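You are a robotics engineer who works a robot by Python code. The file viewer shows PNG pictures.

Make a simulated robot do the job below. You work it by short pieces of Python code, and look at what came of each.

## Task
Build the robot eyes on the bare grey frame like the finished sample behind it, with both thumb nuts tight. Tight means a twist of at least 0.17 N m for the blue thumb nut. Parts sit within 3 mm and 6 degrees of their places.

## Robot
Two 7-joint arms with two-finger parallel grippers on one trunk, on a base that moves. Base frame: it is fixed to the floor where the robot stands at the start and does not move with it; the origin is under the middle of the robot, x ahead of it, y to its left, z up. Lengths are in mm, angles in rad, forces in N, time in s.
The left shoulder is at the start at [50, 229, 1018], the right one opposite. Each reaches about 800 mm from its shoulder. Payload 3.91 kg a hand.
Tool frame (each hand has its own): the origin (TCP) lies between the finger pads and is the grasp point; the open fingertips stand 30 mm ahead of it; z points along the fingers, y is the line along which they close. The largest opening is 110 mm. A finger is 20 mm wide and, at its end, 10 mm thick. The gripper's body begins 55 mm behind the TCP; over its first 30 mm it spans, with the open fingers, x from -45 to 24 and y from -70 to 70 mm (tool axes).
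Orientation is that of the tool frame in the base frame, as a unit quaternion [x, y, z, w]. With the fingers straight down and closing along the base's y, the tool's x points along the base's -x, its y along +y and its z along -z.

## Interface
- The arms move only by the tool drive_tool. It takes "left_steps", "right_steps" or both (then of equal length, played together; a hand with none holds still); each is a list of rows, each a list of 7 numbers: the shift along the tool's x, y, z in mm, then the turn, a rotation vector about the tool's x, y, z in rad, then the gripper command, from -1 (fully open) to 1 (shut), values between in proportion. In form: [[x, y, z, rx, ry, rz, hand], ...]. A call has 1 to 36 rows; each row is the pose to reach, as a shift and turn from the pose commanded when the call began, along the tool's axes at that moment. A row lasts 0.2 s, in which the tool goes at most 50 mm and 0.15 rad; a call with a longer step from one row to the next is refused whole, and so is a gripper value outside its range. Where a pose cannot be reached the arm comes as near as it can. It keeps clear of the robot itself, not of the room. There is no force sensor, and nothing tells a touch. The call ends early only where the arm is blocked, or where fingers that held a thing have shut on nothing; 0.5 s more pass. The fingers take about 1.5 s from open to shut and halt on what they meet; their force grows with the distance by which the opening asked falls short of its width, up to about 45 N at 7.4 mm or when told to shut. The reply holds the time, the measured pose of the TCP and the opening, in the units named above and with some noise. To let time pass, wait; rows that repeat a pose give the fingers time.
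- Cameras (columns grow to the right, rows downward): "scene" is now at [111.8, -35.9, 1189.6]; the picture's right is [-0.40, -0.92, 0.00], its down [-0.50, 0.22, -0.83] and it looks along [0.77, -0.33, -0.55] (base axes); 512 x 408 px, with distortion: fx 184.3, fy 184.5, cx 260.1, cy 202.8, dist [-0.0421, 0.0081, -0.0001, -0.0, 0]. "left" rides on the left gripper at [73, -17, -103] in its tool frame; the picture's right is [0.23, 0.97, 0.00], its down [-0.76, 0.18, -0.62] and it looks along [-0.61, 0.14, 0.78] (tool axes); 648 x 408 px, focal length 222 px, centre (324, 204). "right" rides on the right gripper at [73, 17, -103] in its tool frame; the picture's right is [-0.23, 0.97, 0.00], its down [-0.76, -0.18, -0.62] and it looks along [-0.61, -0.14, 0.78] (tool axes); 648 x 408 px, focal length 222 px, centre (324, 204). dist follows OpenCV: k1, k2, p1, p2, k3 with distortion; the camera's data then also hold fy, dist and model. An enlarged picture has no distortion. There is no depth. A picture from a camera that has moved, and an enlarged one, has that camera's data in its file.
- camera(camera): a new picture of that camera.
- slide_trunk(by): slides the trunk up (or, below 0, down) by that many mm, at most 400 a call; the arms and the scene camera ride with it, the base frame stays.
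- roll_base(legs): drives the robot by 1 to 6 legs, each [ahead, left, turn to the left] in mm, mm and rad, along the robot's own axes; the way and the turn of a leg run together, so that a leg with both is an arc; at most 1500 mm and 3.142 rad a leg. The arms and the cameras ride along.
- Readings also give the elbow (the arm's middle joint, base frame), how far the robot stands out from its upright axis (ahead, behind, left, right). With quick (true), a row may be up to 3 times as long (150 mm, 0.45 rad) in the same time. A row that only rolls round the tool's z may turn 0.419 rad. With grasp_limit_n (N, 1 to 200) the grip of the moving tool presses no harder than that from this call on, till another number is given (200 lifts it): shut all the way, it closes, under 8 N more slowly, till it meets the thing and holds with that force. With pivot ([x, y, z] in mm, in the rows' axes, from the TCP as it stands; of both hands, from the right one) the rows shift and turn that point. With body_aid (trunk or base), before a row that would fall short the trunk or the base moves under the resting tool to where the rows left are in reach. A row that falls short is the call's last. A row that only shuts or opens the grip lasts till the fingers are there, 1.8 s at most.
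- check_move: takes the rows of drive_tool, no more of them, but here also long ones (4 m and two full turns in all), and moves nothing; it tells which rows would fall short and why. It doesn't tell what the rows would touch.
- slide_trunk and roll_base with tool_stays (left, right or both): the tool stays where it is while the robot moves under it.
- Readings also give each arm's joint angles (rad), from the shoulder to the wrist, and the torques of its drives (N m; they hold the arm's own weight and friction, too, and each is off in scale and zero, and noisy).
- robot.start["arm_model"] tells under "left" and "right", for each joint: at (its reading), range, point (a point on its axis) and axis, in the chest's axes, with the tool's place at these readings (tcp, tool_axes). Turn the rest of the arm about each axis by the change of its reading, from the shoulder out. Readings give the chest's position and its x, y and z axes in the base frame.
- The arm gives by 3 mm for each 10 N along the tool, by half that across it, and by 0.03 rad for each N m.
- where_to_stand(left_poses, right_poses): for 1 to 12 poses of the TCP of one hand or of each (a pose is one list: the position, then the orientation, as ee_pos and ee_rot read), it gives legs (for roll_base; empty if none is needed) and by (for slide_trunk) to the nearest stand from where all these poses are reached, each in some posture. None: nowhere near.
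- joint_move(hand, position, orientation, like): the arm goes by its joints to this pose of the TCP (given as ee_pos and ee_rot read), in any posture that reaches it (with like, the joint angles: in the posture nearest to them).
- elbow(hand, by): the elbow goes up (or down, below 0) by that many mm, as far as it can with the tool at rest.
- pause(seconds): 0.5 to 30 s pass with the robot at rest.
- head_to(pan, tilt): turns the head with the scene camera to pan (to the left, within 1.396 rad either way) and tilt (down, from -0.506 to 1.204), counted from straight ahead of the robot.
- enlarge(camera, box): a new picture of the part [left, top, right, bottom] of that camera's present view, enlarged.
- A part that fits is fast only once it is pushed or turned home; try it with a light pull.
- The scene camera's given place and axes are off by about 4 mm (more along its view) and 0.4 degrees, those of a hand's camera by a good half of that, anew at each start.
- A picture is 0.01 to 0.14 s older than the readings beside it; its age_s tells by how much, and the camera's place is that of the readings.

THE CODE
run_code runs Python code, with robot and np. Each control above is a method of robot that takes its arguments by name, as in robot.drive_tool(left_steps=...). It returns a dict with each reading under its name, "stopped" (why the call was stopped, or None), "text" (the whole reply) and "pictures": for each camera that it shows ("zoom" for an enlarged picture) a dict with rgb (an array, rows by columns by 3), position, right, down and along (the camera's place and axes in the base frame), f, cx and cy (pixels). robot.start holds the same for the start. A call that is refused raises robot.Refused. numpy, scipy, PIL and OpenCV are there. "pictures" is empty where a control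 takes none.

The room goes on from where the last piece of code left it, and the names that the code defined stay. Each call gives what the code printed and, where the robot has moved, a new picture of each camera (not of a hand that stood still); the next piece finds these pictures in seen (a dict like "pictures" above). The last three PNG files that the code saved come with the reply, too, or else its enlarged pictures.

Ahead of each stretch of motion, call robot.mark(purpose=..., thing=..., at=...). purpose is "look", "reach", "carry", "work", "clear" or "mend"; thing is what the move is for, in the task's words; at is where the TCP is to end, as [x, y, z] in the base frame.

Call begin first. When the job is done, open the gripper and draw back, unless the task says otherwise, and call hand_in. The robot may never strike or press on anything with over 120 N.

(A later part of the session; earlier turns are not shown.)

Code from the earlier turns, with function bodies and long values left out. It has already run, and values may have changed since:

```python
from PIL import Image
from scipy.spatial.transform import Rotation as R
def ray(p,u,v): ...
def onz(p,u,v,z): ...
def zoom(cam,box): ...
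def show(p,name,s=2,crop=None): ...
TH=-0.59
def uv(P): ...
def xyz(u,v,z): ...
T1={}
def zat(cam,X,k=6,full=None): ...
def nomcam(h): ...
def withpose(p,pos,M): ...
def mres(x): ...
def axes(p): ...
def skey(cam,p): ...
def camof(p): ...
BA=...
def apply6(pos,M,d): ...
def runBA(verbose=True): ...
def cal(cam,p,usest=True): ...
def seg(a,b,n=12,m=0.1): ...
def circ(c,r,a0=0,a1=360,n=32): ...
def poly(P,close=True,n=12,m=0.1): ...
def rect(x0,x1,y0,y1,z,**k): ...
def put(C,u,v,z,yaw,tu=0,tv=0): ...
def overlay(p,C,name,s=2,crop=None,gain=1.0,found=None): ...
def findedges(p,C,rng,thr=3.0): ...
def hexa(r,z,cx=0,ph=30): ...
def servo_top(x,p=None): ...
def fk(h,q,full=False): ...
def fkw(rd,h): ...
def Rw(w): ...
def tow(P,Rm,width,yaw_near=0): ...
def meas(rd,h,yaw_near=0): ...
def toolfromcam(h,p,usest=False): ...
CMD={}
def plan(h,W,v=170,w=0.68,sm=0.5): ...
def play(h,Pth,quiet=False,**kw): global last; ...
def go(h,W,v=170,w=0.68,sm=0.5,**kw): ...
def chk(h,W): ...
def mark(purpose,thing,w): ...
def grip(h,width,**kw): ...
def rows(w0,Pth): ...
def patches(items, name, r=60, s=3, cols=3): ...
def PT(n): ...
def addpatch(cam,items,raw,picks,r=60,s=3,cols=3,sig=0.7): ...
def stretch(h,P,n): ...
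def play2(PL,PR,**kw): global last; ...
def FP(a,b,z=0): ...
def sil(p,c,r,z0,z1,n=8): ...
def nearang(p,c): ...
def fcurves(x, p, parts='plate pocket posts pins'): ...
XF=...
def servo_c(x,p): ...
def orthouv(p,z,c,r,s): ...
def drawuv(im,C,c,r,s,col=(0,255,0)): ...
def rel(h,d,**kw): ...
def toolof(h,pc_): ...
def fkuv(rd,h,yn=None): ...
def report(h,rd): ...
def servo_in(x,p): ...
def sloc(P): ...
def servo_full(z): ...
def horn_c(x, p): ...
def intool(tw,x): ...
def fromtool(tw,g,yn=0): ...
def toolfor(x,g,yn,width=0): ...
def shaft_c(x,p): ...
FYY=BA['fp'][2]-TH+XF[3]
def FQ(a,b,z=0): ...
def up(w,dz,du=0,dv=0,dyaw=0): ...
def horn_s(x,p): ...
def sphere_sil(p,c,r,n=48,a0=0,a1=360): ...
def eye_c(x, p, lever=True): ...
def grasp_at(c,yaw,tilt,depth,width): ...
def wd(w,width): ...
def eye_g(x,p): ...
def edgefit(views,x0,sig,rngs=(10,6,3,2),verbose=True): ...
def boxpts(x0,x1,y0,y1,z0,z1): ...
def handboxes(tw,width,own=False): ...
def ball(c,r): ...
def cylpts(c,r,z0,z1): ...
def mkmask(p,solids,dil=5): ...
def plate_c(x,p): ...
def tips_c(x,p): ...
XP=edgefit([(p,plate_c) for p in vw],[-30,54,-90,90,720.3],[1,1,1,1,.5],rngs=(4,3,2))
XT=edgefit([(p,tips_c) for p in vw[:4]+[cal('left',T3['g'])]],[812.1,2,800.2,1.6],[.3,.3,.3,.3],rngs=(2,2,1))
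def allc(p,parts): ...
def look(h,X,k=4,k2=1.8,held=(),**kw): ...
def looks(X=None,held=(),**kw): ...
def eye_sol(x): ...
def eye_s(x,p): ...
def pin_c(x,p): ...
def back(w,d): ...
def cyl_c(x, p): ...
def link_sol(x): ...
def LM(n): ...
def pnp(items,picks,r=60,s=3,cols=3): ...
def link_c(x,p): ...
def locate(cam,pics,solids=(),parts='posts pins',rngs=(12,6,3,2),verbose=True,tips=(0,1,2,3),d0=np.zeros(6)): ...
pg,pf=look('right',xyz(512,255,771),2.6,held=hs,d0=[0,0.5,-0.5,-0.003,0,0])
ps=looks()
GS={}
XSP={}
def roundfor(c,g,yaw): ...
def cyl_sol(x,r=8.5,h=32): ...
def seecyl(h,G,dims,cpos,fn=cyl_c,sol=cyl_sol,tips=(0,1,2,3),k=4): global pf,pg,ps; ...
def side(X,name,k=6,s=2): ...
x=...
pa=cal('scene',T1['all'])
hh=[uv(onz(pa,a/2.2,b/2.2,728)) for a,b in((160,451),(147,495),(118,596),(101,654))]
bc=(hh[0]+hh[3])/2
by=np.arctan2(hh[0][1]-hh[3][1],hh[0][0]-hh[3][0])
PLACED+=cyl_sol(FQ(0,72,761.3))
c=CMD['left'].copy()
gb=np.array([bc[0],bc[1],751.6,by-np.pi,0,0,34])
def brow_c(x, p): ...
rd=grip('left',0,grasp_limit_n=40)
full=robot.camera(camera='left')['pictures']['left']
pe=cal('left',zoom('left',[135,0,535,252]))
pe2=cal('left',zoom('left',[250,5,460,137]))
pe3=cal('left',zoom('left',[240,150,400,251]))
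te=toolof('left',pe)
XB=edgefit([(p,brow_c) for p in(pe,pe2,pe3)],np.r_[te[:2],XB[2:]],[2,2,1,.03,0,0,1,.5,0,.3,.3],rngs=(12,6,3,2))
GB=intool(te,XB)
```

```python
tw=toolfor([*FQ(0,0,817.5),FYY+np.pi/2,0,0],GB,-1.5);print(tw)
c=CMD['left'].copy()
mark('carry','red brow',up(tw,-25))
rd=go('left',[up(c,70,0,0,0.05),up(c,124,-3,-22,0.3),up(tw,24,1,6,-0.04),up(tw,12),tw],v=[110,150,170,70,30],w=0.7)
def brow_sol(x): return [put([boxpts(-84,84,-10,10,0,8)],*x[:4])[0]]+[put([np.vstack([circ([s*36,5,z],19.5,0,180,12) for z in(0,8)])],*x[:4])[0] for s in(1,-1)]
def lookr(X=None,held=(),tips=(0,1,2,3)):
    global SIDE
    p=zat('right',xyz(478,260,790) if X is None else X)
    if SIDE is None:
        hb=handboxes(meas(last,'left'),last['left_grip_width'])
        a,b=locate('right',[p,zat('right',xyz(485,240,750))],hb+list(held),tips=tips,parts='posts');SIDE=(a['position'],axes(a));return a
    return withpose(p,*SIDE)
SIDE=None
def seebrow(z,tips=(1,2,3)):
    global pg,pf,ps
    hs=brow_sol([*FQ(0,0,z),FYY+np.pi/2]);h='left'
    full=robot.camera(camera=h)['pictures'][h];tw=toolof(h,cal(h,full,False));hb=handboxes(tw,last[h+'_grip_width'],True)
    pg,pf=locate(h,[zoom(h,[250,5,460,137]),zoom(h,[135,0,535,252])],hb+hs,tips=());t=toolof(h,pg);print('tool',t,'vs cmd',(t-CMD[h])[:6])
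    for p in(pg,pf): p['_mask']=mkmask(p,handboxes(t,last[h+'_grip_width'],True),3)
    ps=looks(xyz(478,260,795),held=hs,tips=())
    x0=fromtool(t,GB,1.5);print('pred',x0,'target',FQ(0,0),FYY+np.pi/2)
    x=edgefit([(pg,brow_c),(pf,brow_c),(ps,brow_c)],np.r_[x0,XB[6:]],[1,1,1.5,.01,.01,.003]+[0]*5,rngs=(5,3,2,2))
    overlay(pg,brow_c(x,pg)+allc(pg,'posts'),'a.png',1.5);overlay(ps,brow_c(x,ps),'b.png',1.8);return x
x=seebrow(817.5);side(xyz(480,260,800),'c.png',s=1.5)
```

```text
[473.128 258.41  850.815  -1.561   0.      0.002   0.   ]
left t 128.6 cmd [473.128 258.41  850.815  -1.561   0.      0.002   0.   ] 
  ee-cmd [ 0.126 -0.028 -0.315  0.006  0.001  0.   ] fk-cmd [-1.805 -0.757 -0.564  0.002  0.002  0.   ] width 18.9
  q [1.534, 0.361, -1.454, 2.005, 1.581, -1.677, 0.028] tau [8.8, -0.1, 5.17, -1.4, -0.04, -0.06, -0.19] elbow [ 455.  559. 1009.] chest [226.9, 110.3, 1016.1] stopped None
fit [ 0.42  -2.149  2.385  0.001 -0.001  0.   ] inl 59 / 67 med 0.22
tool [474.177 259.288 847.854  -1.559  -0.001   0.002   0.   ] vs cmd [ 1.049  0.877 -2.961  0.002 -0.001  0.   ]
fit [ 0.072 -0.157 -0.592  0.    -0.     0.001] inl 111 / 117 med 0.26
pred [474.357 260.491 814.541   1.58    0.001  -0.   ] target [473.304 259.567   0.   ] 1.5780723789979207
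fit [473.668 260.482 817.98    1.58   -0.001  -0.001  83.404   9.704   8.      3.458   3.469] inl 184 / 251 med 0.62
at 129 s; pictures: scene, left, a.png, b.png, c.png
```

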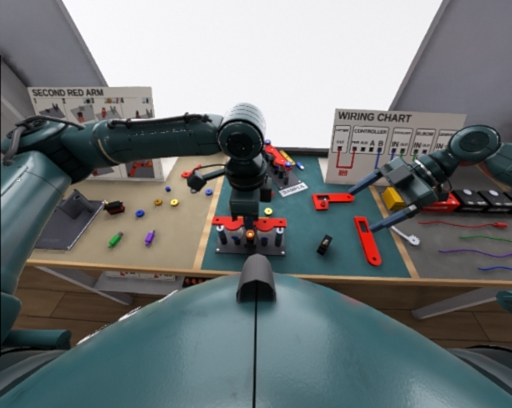

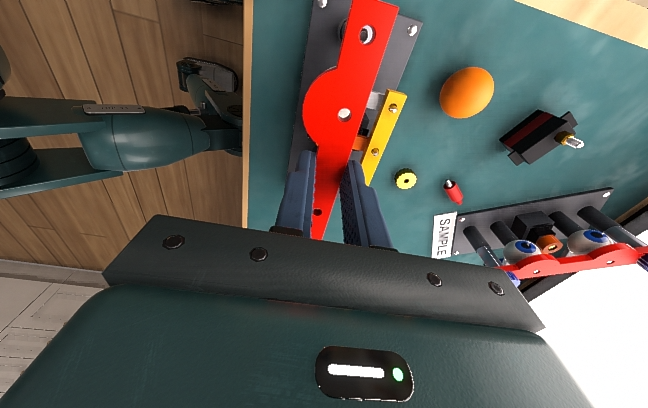

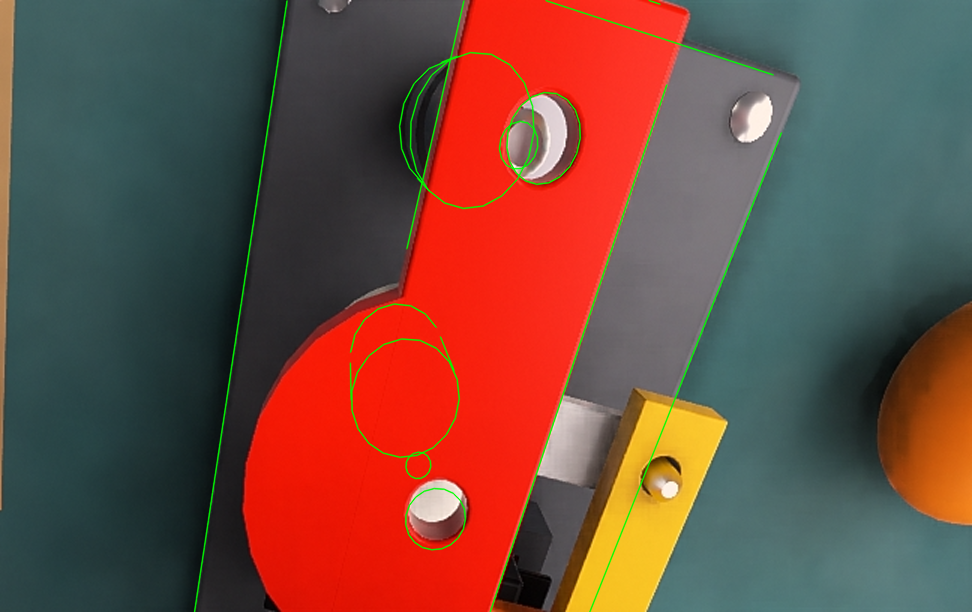

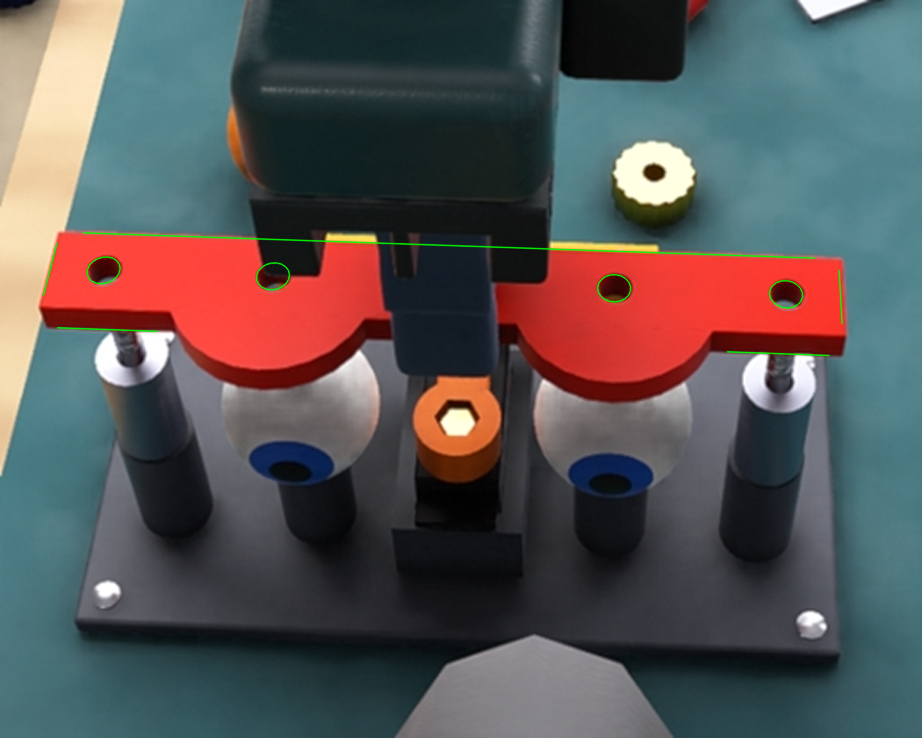

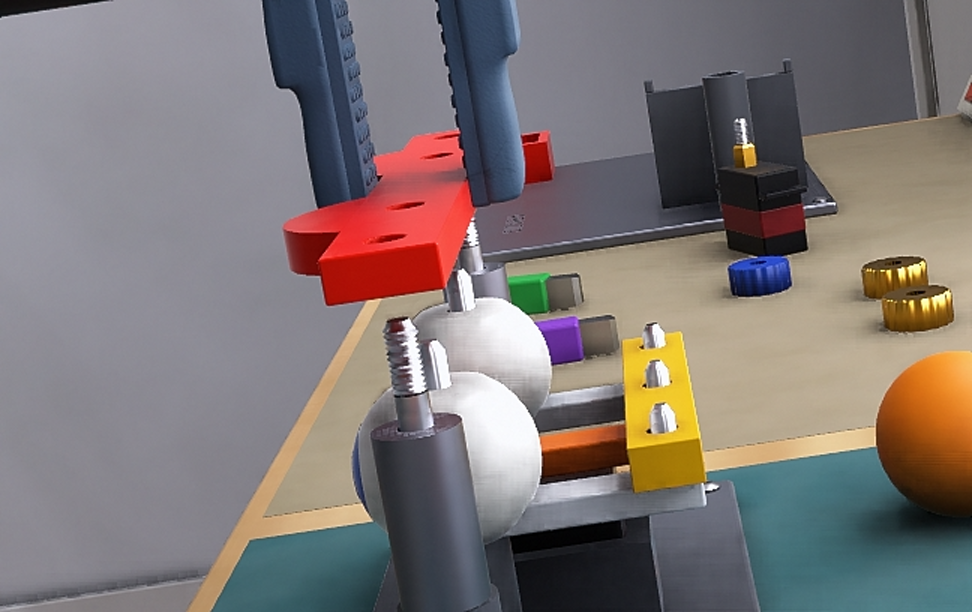

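```python
full=robot.camera(camera='left')['pictures']['left'];fullr=robot.camera(camera='right')['pictures']['right']
nm=['tL','sBL','gold2','sv2','sscr','sscr2'];itl=[(n,cal('left',zat('left',LM(n),6,full)),LM(n)) for n in nm];patches(itl,'a.png')
nm=['tR','eR','sBR','sFR','gold2','sscr','nut1','nut2','gold'];itr=[(n,cal('right',zat('right',LM(n),6,fullr)),LM(n)) for n in nm];patches(itr,'b.png',r=30,s=6)
```

```text
at 129 s; pictures: a.png, b.png
```

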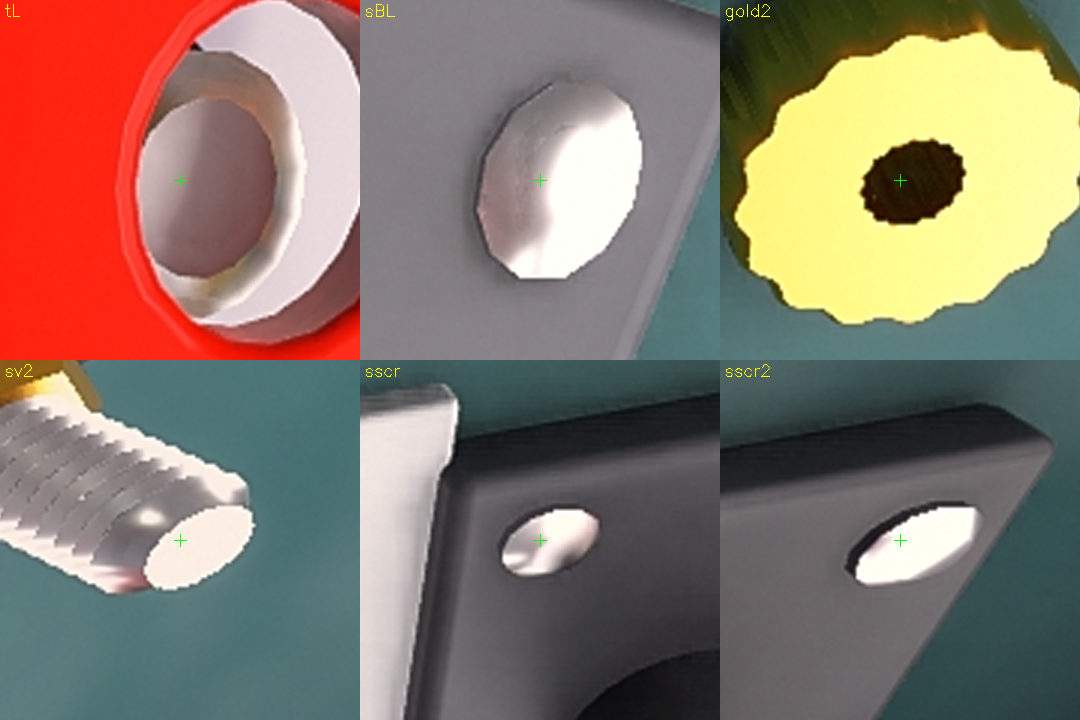

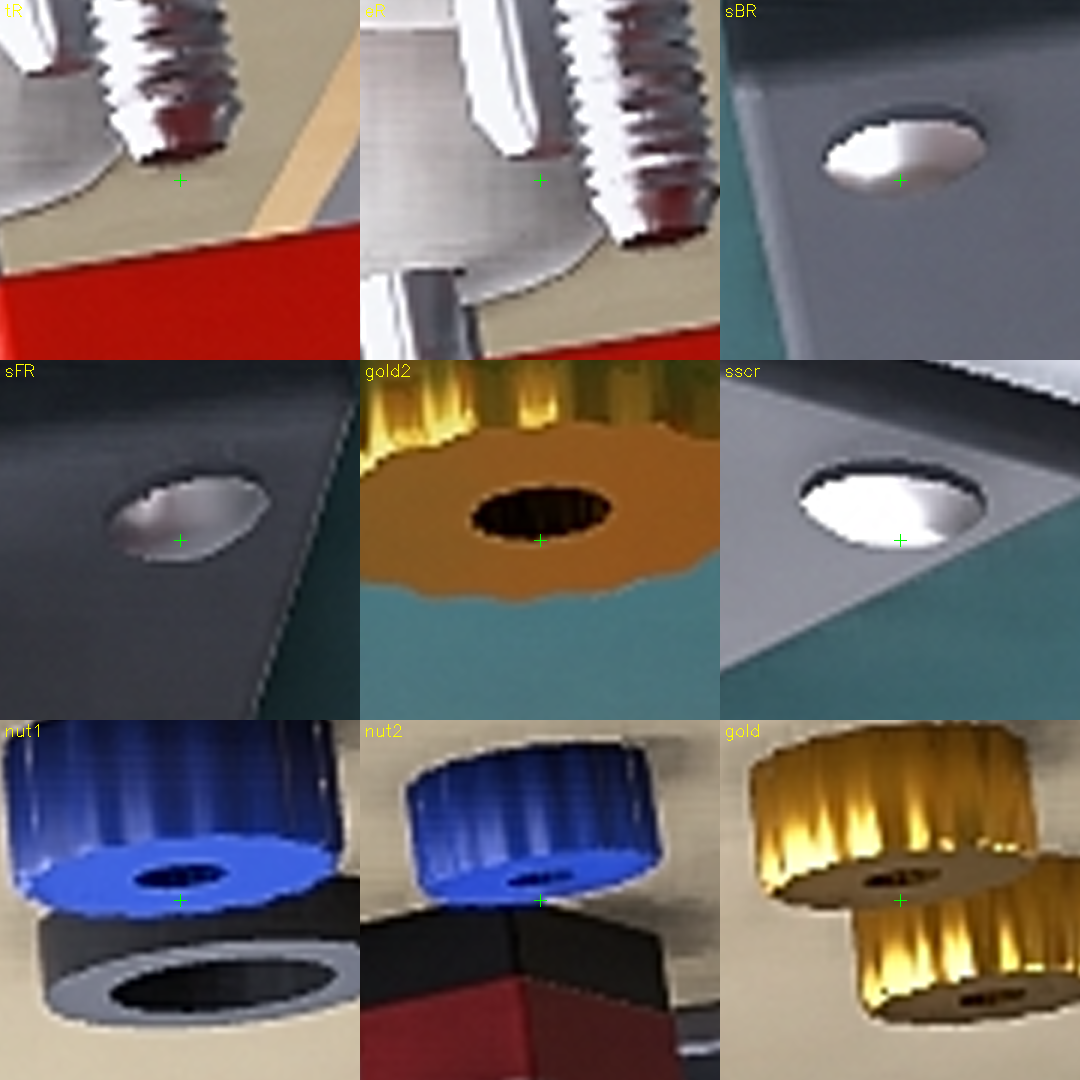

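```python
pol=pnp(itl,[(207,187),(560,180),(913,182),(199,548),(550,542),(915,544)])
SIDE=pnp(itr,[(181,152),(537,152),(905,154),(189,517),(541,513),(894,506),(179,876),(538,879),(902,877)],r=30,s=6)
pg2,pf2=withpose(pg,*pol),withpose(pf,*pol);t=toolof('left',pg2);print(t,t-CMD['left'])
pr_=lookr(xyz(478,240,810))
def brow_side(x,p):
    L,W,T=x[6:9]
    return put([seg((-L,-W,0.1),(-L,W,0.1),10),seg((-L,-W,0.1),(-10,-W,0.1),10),seg((-L+.2,W,0.5),(-L+.2,W,4),6),circ([-72,0,T],x[9],n=14),circ([-36,0,T],x[9],n=14)],*x[:6])
def brow_c(x,p):
    cl=(R.from_euler('z',TH+x[3]).inv()).apply(p['position']-xyz(*x[:3]));L,W,T=x[6:9];zz=lambda o:0.3 if o else T-0.3
    C=[circ([s*72,0,T-.3],x[9],n=20) for s in(-1,1)]+[circ([s*36,0,T-.3],x[10],n=20) for s in(-1,1)]
    C+=[seg((-L,-W,zz(cl[1]<-10)),(L,-W,zz(cl[1]<-10)),36,0.03)]
    for s in(1,-1): C+=[seg((s*58,W,zz(cl[1]>10)),(s*L,W,zz(cl[1]>10)),8,0.08),seg((s*L,-W,zz(s*cl[0]>84)),(s*L,W,zz(s*cl[0]>84)),6,0.15)]
    return put(C,*x[:6])
x=edgefit([(pg2,brow_c),(pf2,brow_c),(ps,brow_c),(pr_,brow_side)],np.r_[fromtool(t,GB,1.5),84,10,8,3.45,3.45],[1,1,1.5,.01,.01,.003,.5,.3,.5,.2,.2],rngs=(6,4,2,2))
print('target',FQ(0,0),FYY+np.pi/2)
overlay(pg2,brow_c(x,pg2)+tips_c(XT,pg2),'a.png',1.5);overlay(pr_,brow_side(x,pr_)+tips_c(XT,pr_),'b.png',3,crop=(220,90,440,320))
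```

```text
pnp [-0.595 -0.324 -0.045 -0.001 -0.001 -0.001] [-0.  -0.1 -0.   0.3 -0.1  0.   0.1 -0.3  0.1  0.1 -0.1  0.1 -0.6 -0.3 -0.  -0.3 -0.2 -0.3]
pnp [-0.084  0.539  0.047 -0.002  0.    -0.001] [-0.1  0.1  0.5  0.3 -0.3 -0.3 -0.5 -0.4 -0.1 -0.1  0.4  0.2 -0.  -0.   0.1 -0.  -0.3  0.  -0.1  0.5  0.  -0.6  0.1 -0.3]
[473.242 258.998 851.007  -1.558   0.001   0.002   0.   ] [0.114 0.588 0.192 0.003 0.    0.    0.   ]
fit [473.192 260.198 818.702   1.582   0.004  -0.     83.835   9.912   7.797   3.433   3.54 ] inl 261 / 307 med 0.41
target [473.304 259.567   0.   ] 1.5780723789979207
at 129 s; pictures: a.png, b.png
```

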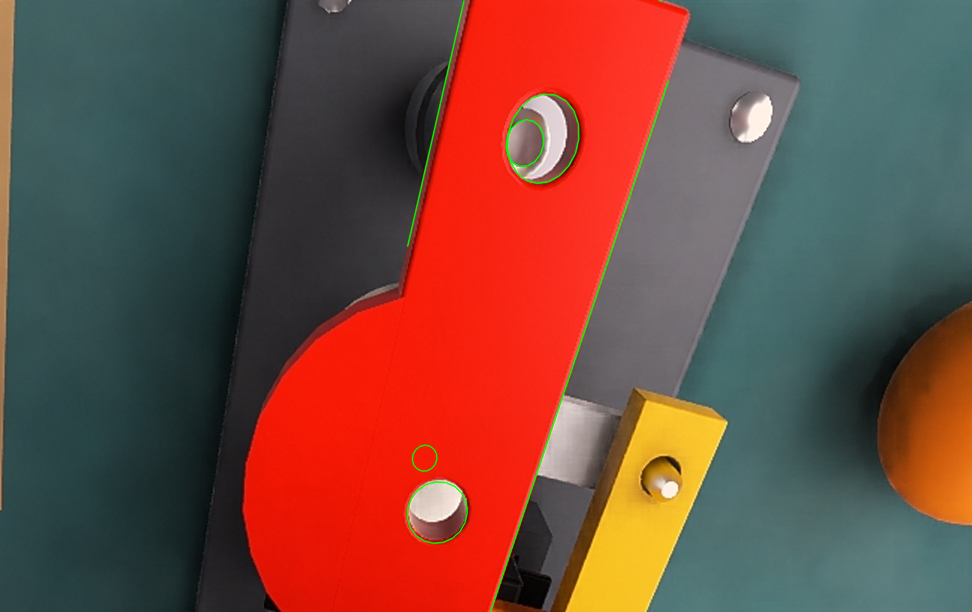

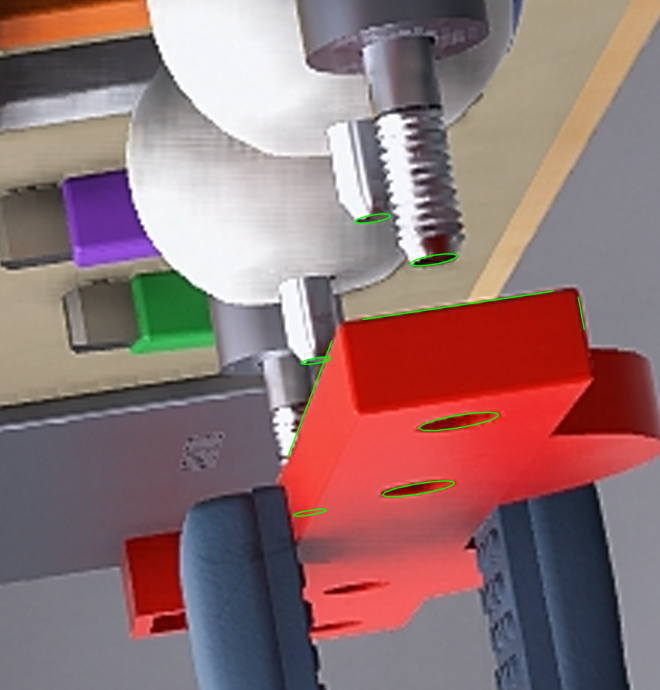

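```python
XB=x.copy();GB=intool(t,x)
def seebrow(z):
    global pg,ps,pr_
    hs=brow_sol([*FQ(0,0,z),FYY+np.pi/2]);ps=looks(xyz(478,260,795),held=hs,tips=());pr_=lookr(xyz(478,240,800))
    x=edgefit([(ps,brow_c),(pr_,brow_side)],np.r_[*FQ(0,0,z),FYY+np.pi/2,0,0,XB[6:]],[1,1,2,.01,.005,.002]+[0]*5,rngs=(8,5,3,2));print('target',FQ(0,0,z),FYY+np.pi/2)
    pg=zoom('left',[250,5,460,137]);show(pg,'a.png',1.2);overlay(ps,brow_c(x,ps),'c.png',1.6)
    Image.fromarray(np.ascontiguousarray(overlay(pr_,brow_side(x,pr_),None,3,crop=(200,90,440,320))[::-1,::-1])).save('b.png');return x
rd=rel('left',[0,-0.5,-4.6,-0.003],v=12,sm=0.2)
x=seebrow(814.1)
```

```text
left t 129.4 cmd [473.128 257.91  846.215  -1.564   0.      0.002   0.   ] 
  ee-cmd [0.265 0.084 1.485 0.009 0.001 0.   ] fk-cmd [-1.964 -0.533 -0.083  0.006  0.001 -0.002] width 18.9
  q [1.527, 0.36, -1.461, 2.004, 1.573, -1.672, 0.028] tau [8.79, -0.82, 4.99, -1.43, -0.07, 0.02, -0.1] elbow [ 456.  556. 1005.] chest [226.9, 110.4, 1016.1] stopped None
fit [ 0.069 -0.175 -0.621  0.    -0.     0.001] inl 111 / 117 med 0.26
fit [473.486 259.338 814.665   1.581   0.003   0.     83.835   9.912   7.797   3.433   3.54 ] inl 150 / 163 med 0.26
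target [473.304 259.567 814.1  ] 1.5780723789979207
at 129 s; pictures: scene, left, a.png, c.png, b.png
```

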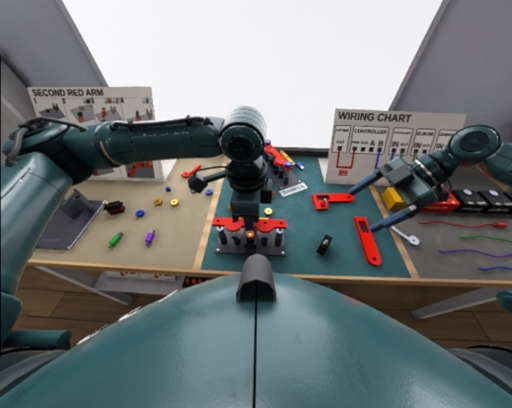

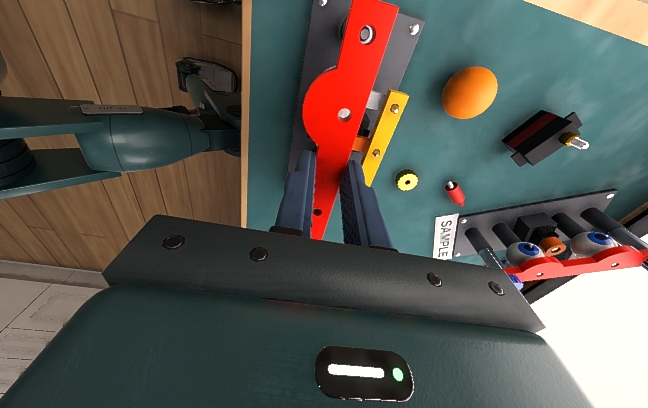

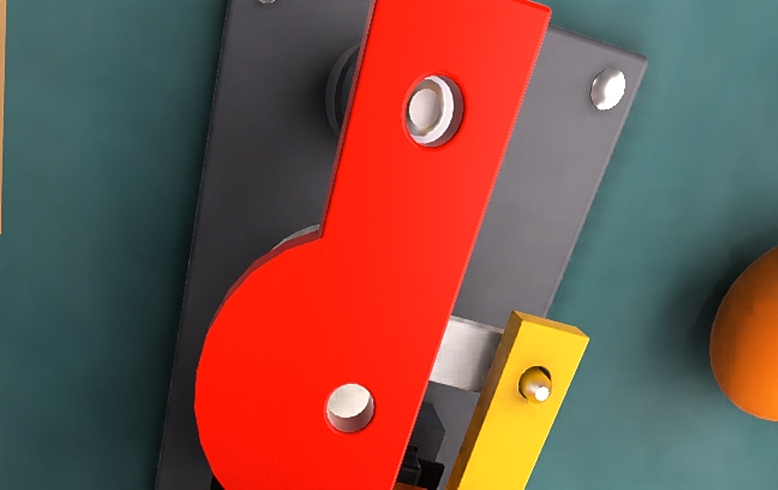

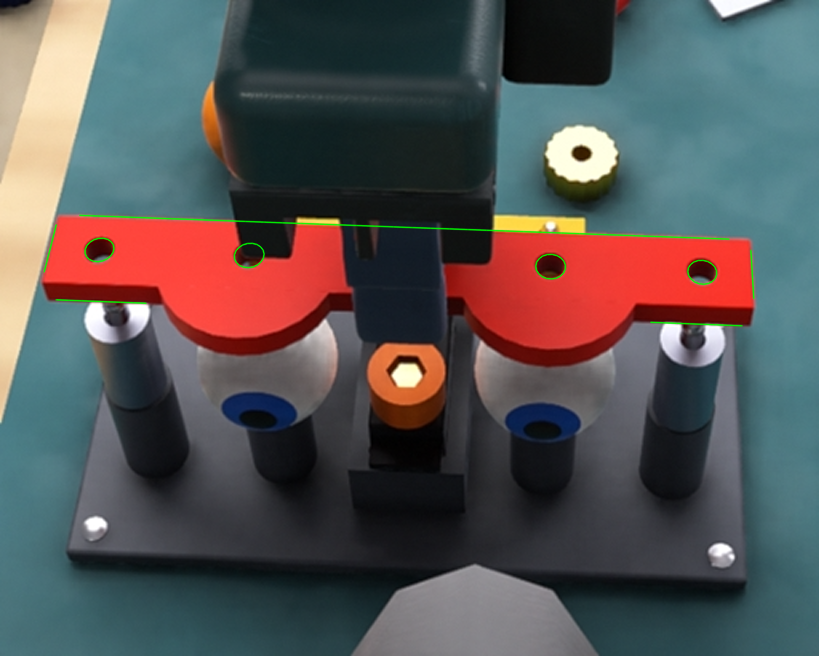

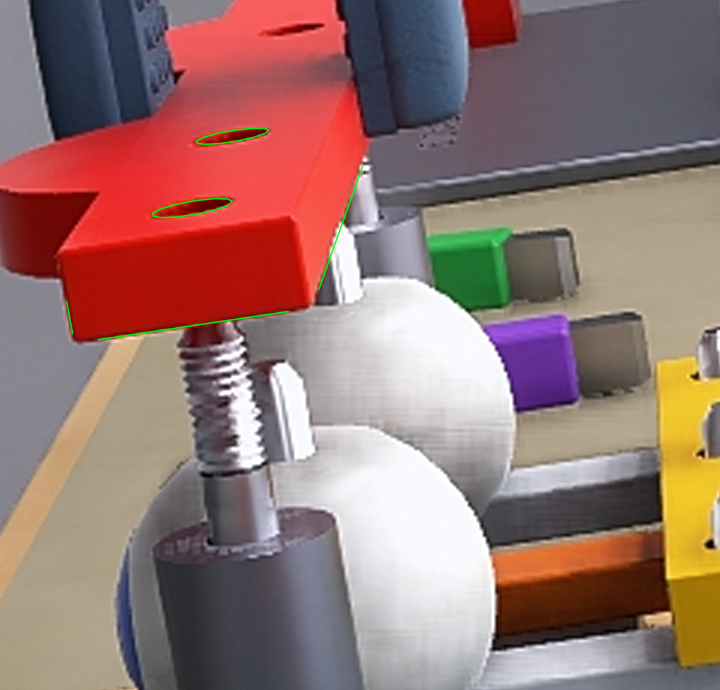

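```python
rd=rel('left',[0,0.1,-6.8,-0.002],v=12,sm=0.2)
x=seebrow(807.9)
if x[2]<809.3 and abs(x[4])<0.012:
    rd=rel('left',[0,0,792.8-x[2]-0.8],v=18,sm=0.3)
    x=seebrow(793)
```

```text
left t 130.4 cmd [473.128 258.01  839.415  -1.566   0.      0.002   0.   ] 
  ee-cmd [ 0.045 -0.765  1.285 -0.     0.001  0.   ] fk-cmd [-1.541 -0.77   0.171  0.     0.002  0.   ] width 18.9
  q [1.515, 0.361, -1.471, 2.005, 1.555, -1.663, 0.019] tau [8.53, -0.32, 5.15, -1.05, -0.03, 0.05, -0.07] elbow [458. 558. 999.] chest [226.9, 110.4, 1016.1] stopped None
fit [ 0.112 -0.184 -0.6    0.    -0.     0.001] inl 112 / 117 med 0.24
fit [473.376 259.239 807.874   1.572   0.003  -0.     83.835   9.912   7.797   3.433   3.54 ] inl 146 / 162 med 0.26
target [473.304 259.567 807.9  ] 1.5780723789979207
left t 131.7 cmd [473.128 258.01  823.541  -1.566   0.      0.002   0.   ] 
  ee-cmd [ 0.598  0.207  8.159  0.003 -0.     0.003] fk-cmd [-0.498 -0.032  9.544  0.003  0.     0.003] width 18.9
  q [1.499, 0.365, -1.485, 2.005, 1.531, -1.653, 0.017] tau [4.44, -1.94, 0.35, -1.71, -0.19, 0.43, -0.22] elbow [455. 561. 997.] chest [226.3, 110.2, 1018.2] stopped None
fit [ 0.133 -0.16  -0.48   0.    -0.     0.001] inl 108 / 113 med 0.25
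fit [475.268 260.05  797.153   1.582   0.009  -0.     83.835   9.912   7.797   3.433   3.54 ] inl 97 / 141 med 0.65
target [473.304 259.567 793.   ] 1.5780723789979207
at 132 s; pictures: scene, left, a.png, c.png, b.png
```

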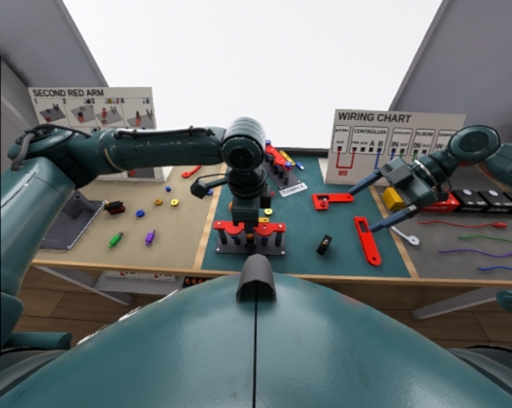

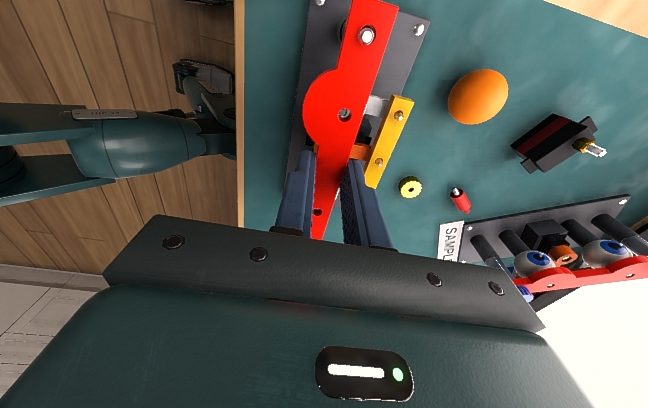

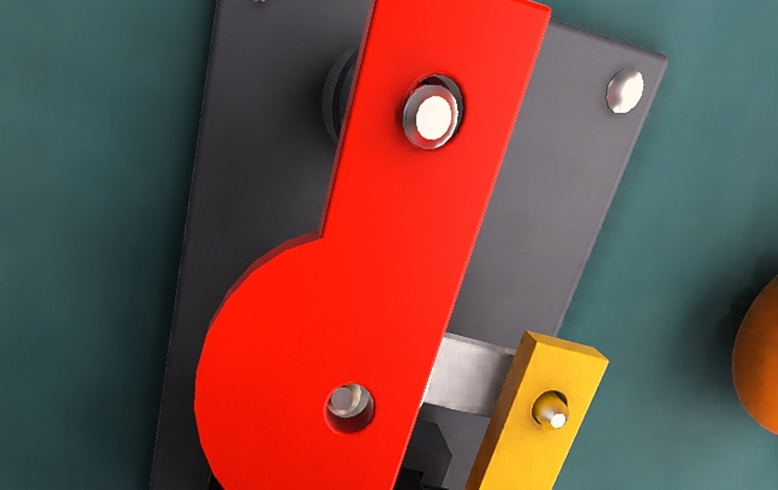

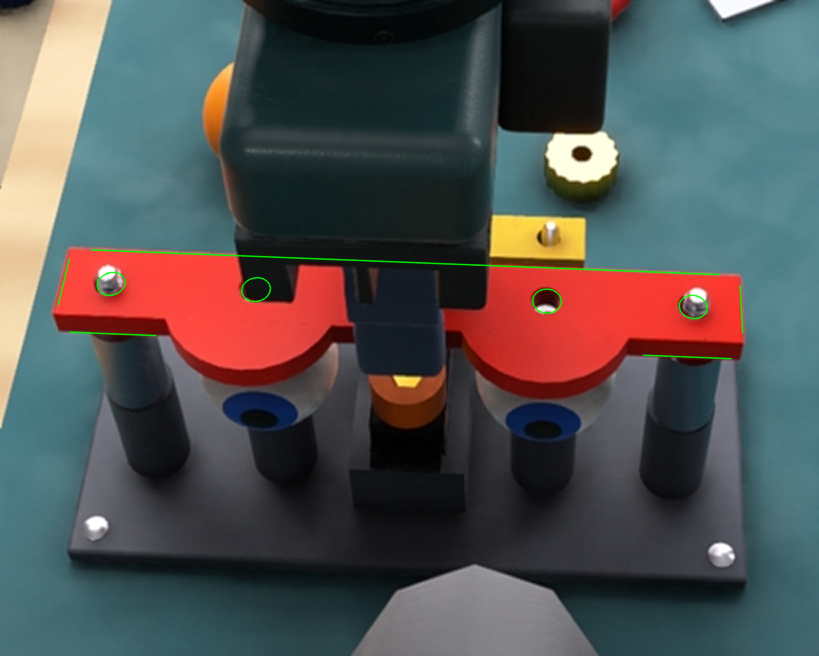

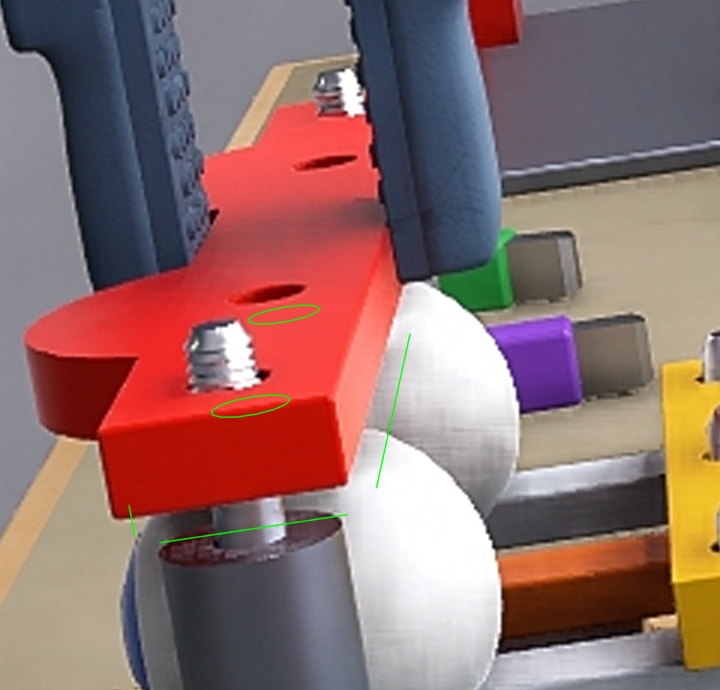

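```python
def lookr(X=None,held=(),tips=(0,1),verbose=True):
    p=zat('right',xyz(478,240,800) if X is None else X);q=zat('right',xyz(490,200,745))
    hb=handboxes(meas(last,'left'),last['left_grip_width'])
    base=[withpose(a,*SIDE) for a in(p,q)];pos,M=SIDE;vw=[]
    def tr_(C,x):
        p2,M2=apply6(pos,M,x);return [(c-p2)@M2@M.T+pos for c in C]
    c0=xyz(*FQ(0,-72));na=nearang(base[0],c0)
    CC=sil(base[0],c0,XF[4],728,759,14)+[circ(c0+[0,0,XF[11]],XF[4],na-70,na+70,12)]+plate_c(XP,base[0])[:3]+[circ(PT('gold2'),3.1,n=14)]+[circ(PT(n)-[0,0,0.5],3.4,na-80,na+80,10) for n in('sBR','sFR')]
    for a in base:
        vw.append((a,lambda x,p:tr_(CC,x)))
        if len(tips): vw.append((a,lambda x,p:tr_([tips_c(XT,p)[i] for i in tips],x)))
    x=edgefit(vw,np.zeros(6),[.6,.6,.6,.001,.001,.001],rngs=(5,3,2),verbose=verbose)
    return withpose(p,*apply6(pos,M,x))
def seebrow(z):
    global pg,ps,pr_
    hs=brow_sol([*FQ(0,0,z),FYY+np.pi/2]);ps=looks(xyz(478,260,795),held=hs,tips=());pr_=lookr(xyz(478,240,800))
    x=edgefit([(ps,brow_c),(pr_,brow_side)],np.r_[*FQ(0,0,z),FYY+np.pi/2,0,0,XB[6:]],[1,1,2,.01,.005,.002]+[0]*5,rngs=(8,5,3,2));print('target',FQ(0,0,z),FYY+np.pi/2)
    a=zoom('left',[312,3,420,71]);b=zoom('left',[290,80,398,148]);Image.fromarray(np.hstack([a['rgb'][:,150:500],b['rgb'][:,150:500]])).resize((1400,816)).save('a.png');overlay(ps,brow_c(x,ps),'c.png',1.6)
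    Image.fromarray(np.ascontiguousarray(overlay(pr_,brow_side(x,pr_),None,3,crop=(200,90,440,320))[::-1,::-1])).save('b.png');return x
x=seebrow(799.8)
```

```text
fit [ 0.115 -0.173 -0.545  0.    -0.     0.001] inl 109 / 114 med 0.25
fit [ 0.443 -0.487  0.469  0.     0.    -0.   ] inl 129 / 210 med 0.64
fit [474.343 260.027 798.667   1.574   0.004  -0.     83.835   9.912   7.797   3.433   3.54 ] inl 110 / 162 med 0.61
target [473.304 259.567 799.8  ] 1.5780723789979207
at 132 s; pictures: a.png, c.png, b.png
```

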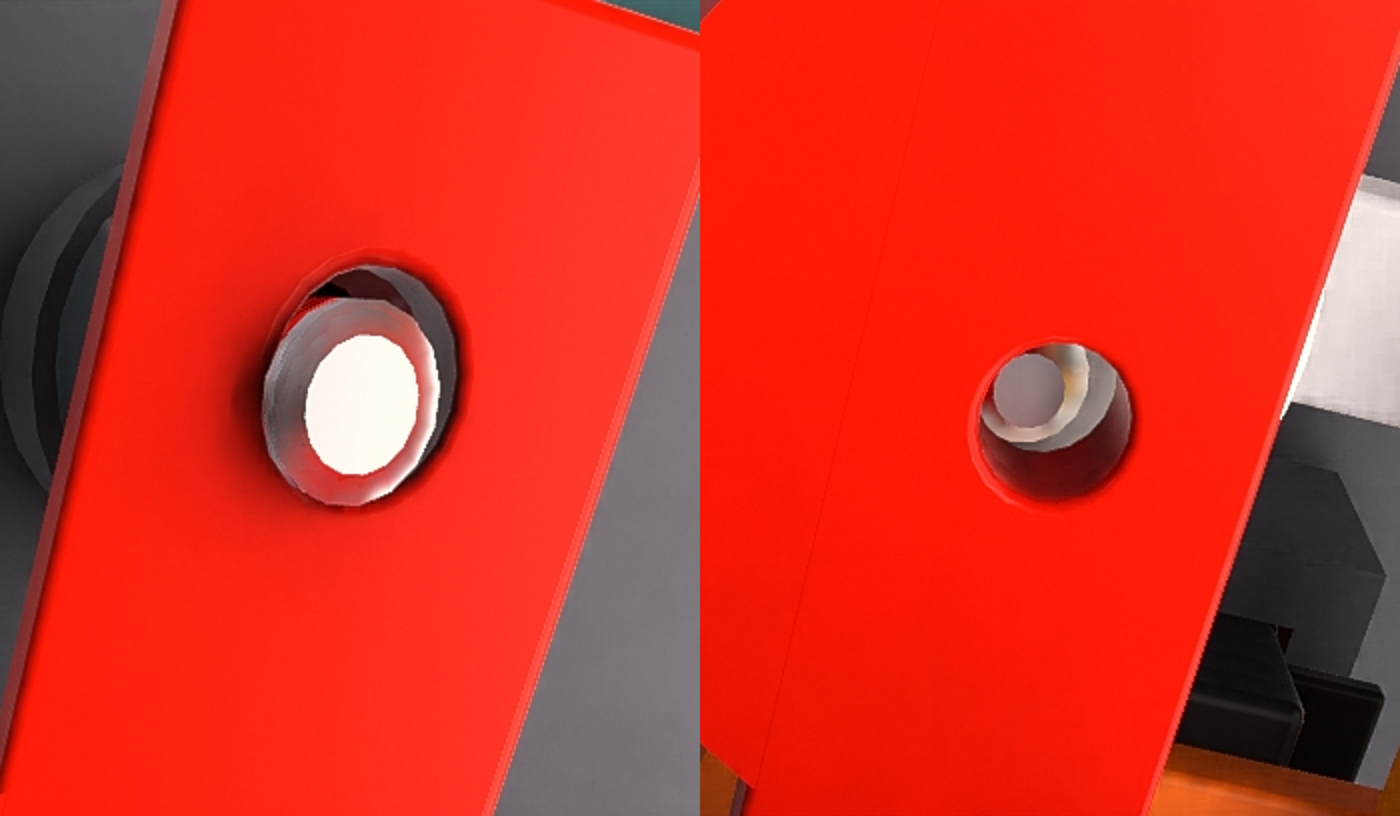

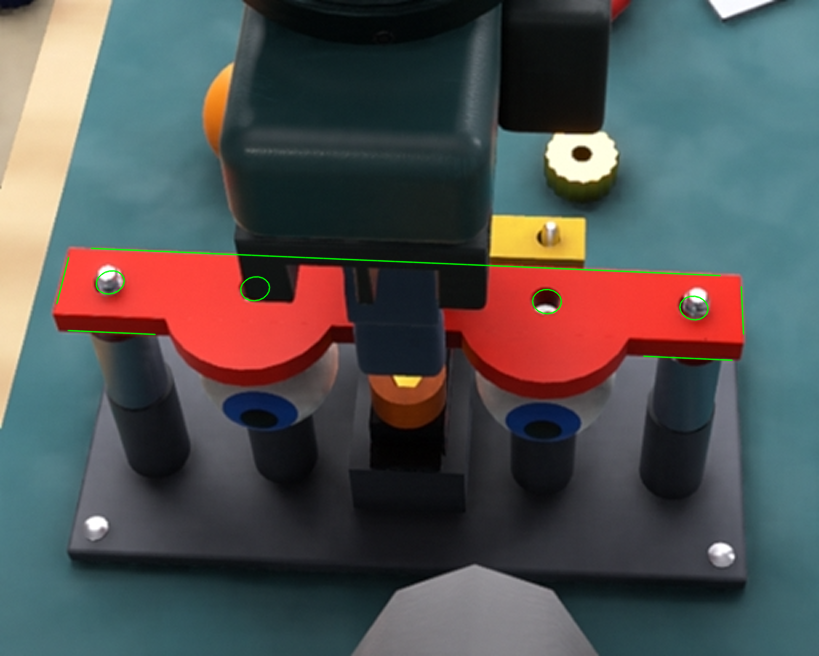

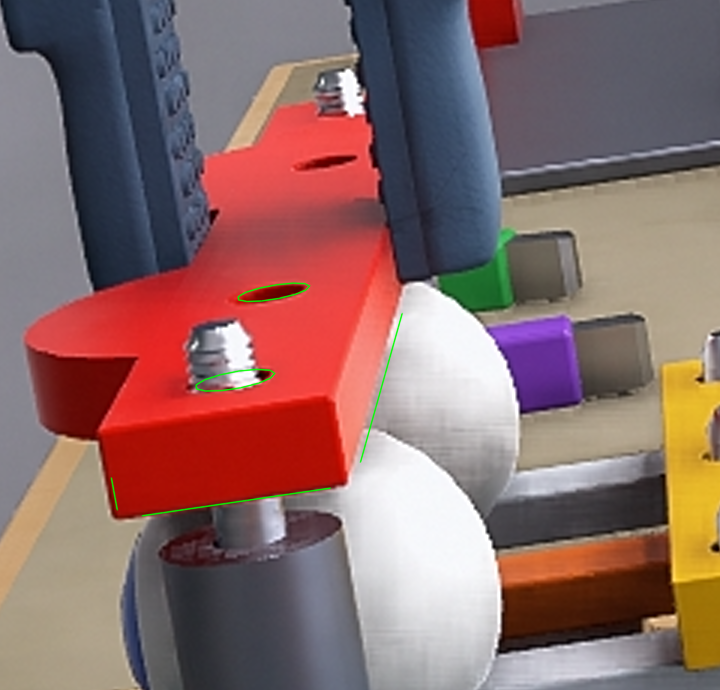

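```python
c=CMD['left'].copy()
mark('work','red brow',up(c,0))
b=up(c,6.2,0,0,0.003)
W=[up(c,4),up(b,0.8,-0.2,0),up(b,0,-0.6,-0.2),up(b,-0.3,-0.3,0.5,0.003),up(b,-0.6,0.2,0.4),up(b,-0.9,-0.1,0.1)]
rd=play('left',np.array(W))
x=seebrow(798)
```

```text
left t 133.2 cmd [473.028 258.11  828.841  -1.563   0.      0.002   0.   ] 
  ee-cmd [ 0.642  0.19   2.959 -0.     0.002  0.004] fk-cmd [-1.183 -0.786  3.938 -0.003  0.002  0.003] width 18.9
  q [1.511, 0.365, -1.496, 2.009, 1.538, -1.641, 0.019] tau [7.7, -0.92, 3.55, -0.51, 0.17, -0.02, -0.07] elbow [457. 557. 999.] chest [226.8, 109.8, 1017.9] stopped None
fit [ 0.119 -0.21  -0.591  0.    -0.     0.001] inl 109 / 115 med 0.26
fit [ 0.175 -0.573  0.492  0.     0.    -0.001] inl 124 / 212 med 0.67
fit [474.277 260.101 798.713   1.574   0.003  -0.     83.835   9.912   7.797   3.433   3.54 ] inl 113 / 162 med 0.58
target [473.304 259.567 798.   ] 1.5780723789979207
at 133 s; pictures: scene, a.png, c.png, b.png
```

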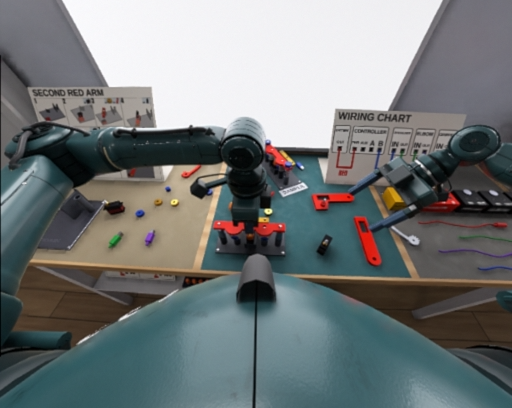

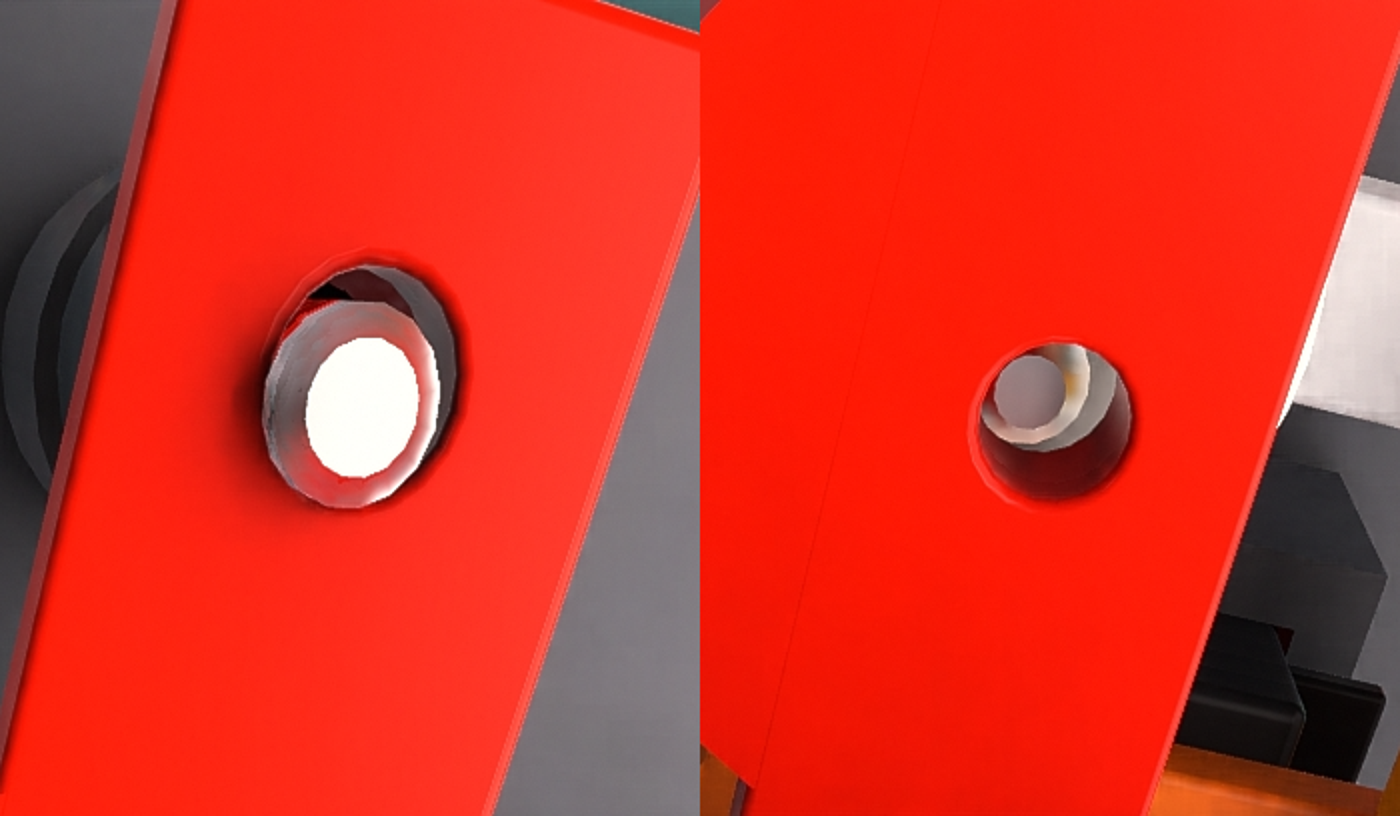

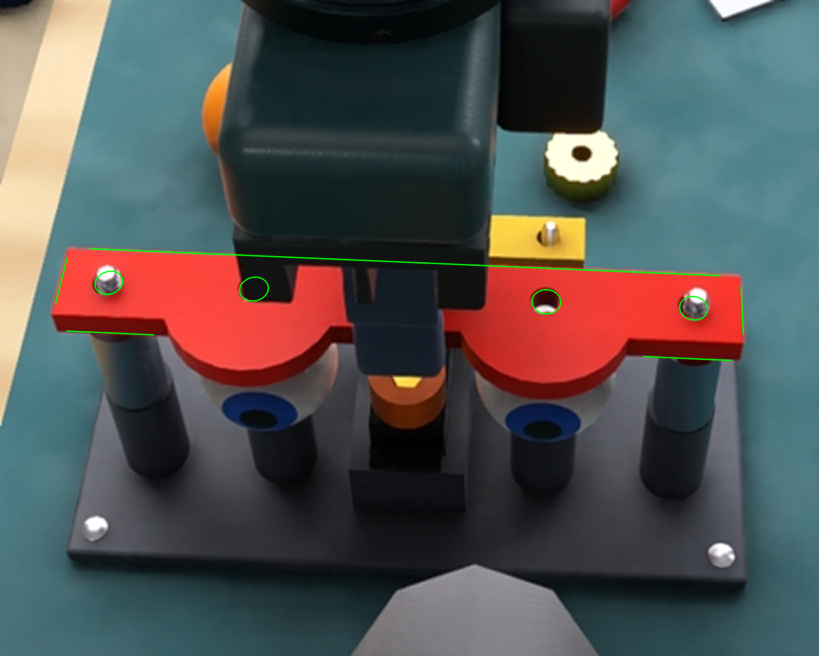

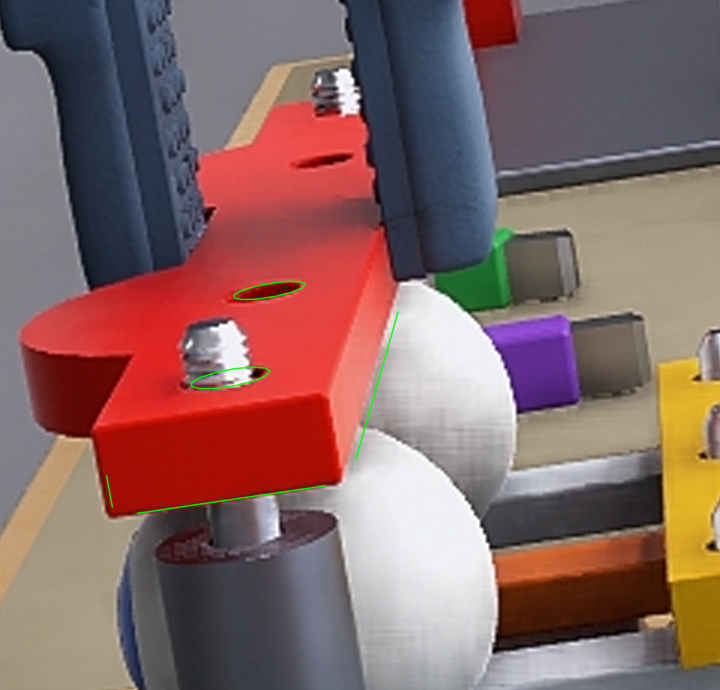

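```python
def inbrow(p,xy,z):
    q=withpose(p,*apply6(*nomcam('left'),BA['mount']['left']));o,d=ray(q,*xy);o=GB[1].inv().apply(o-GB[0]);d=GB[1].inv().apply(d);return o+d*(z-o[2])/d[2]
a=zoom('left',[312,3,420,71]);b=zoom('left',[290,80,398,148])
print('stud tip',inbrow(a,(331,203.5),13),'hole',inbrow(a,(333.5,190.5),7.8))
print('pin tip',inbrow(b,(315.5,196),1.0),'hole',inbrow(b,(326,212),7.8))
Image.fromarray(np.ascontiguousarray(overlay(pr_,tips_c(XT,pr_)+sil(pr_,xyz(*FQ(0,-72)),3,793,811),None,8,crop=(320,125,420,230))[::-1,::-1])).save('b.png')
```

```text
stud tip [71.349  0.71  13.   ] hole [72.126 -0.014  7.8  ]
pin tip [35.558  0.532  1.   ] hole [36.281  0.187  7.8  ]
at 133 s; pictures: b.png
```

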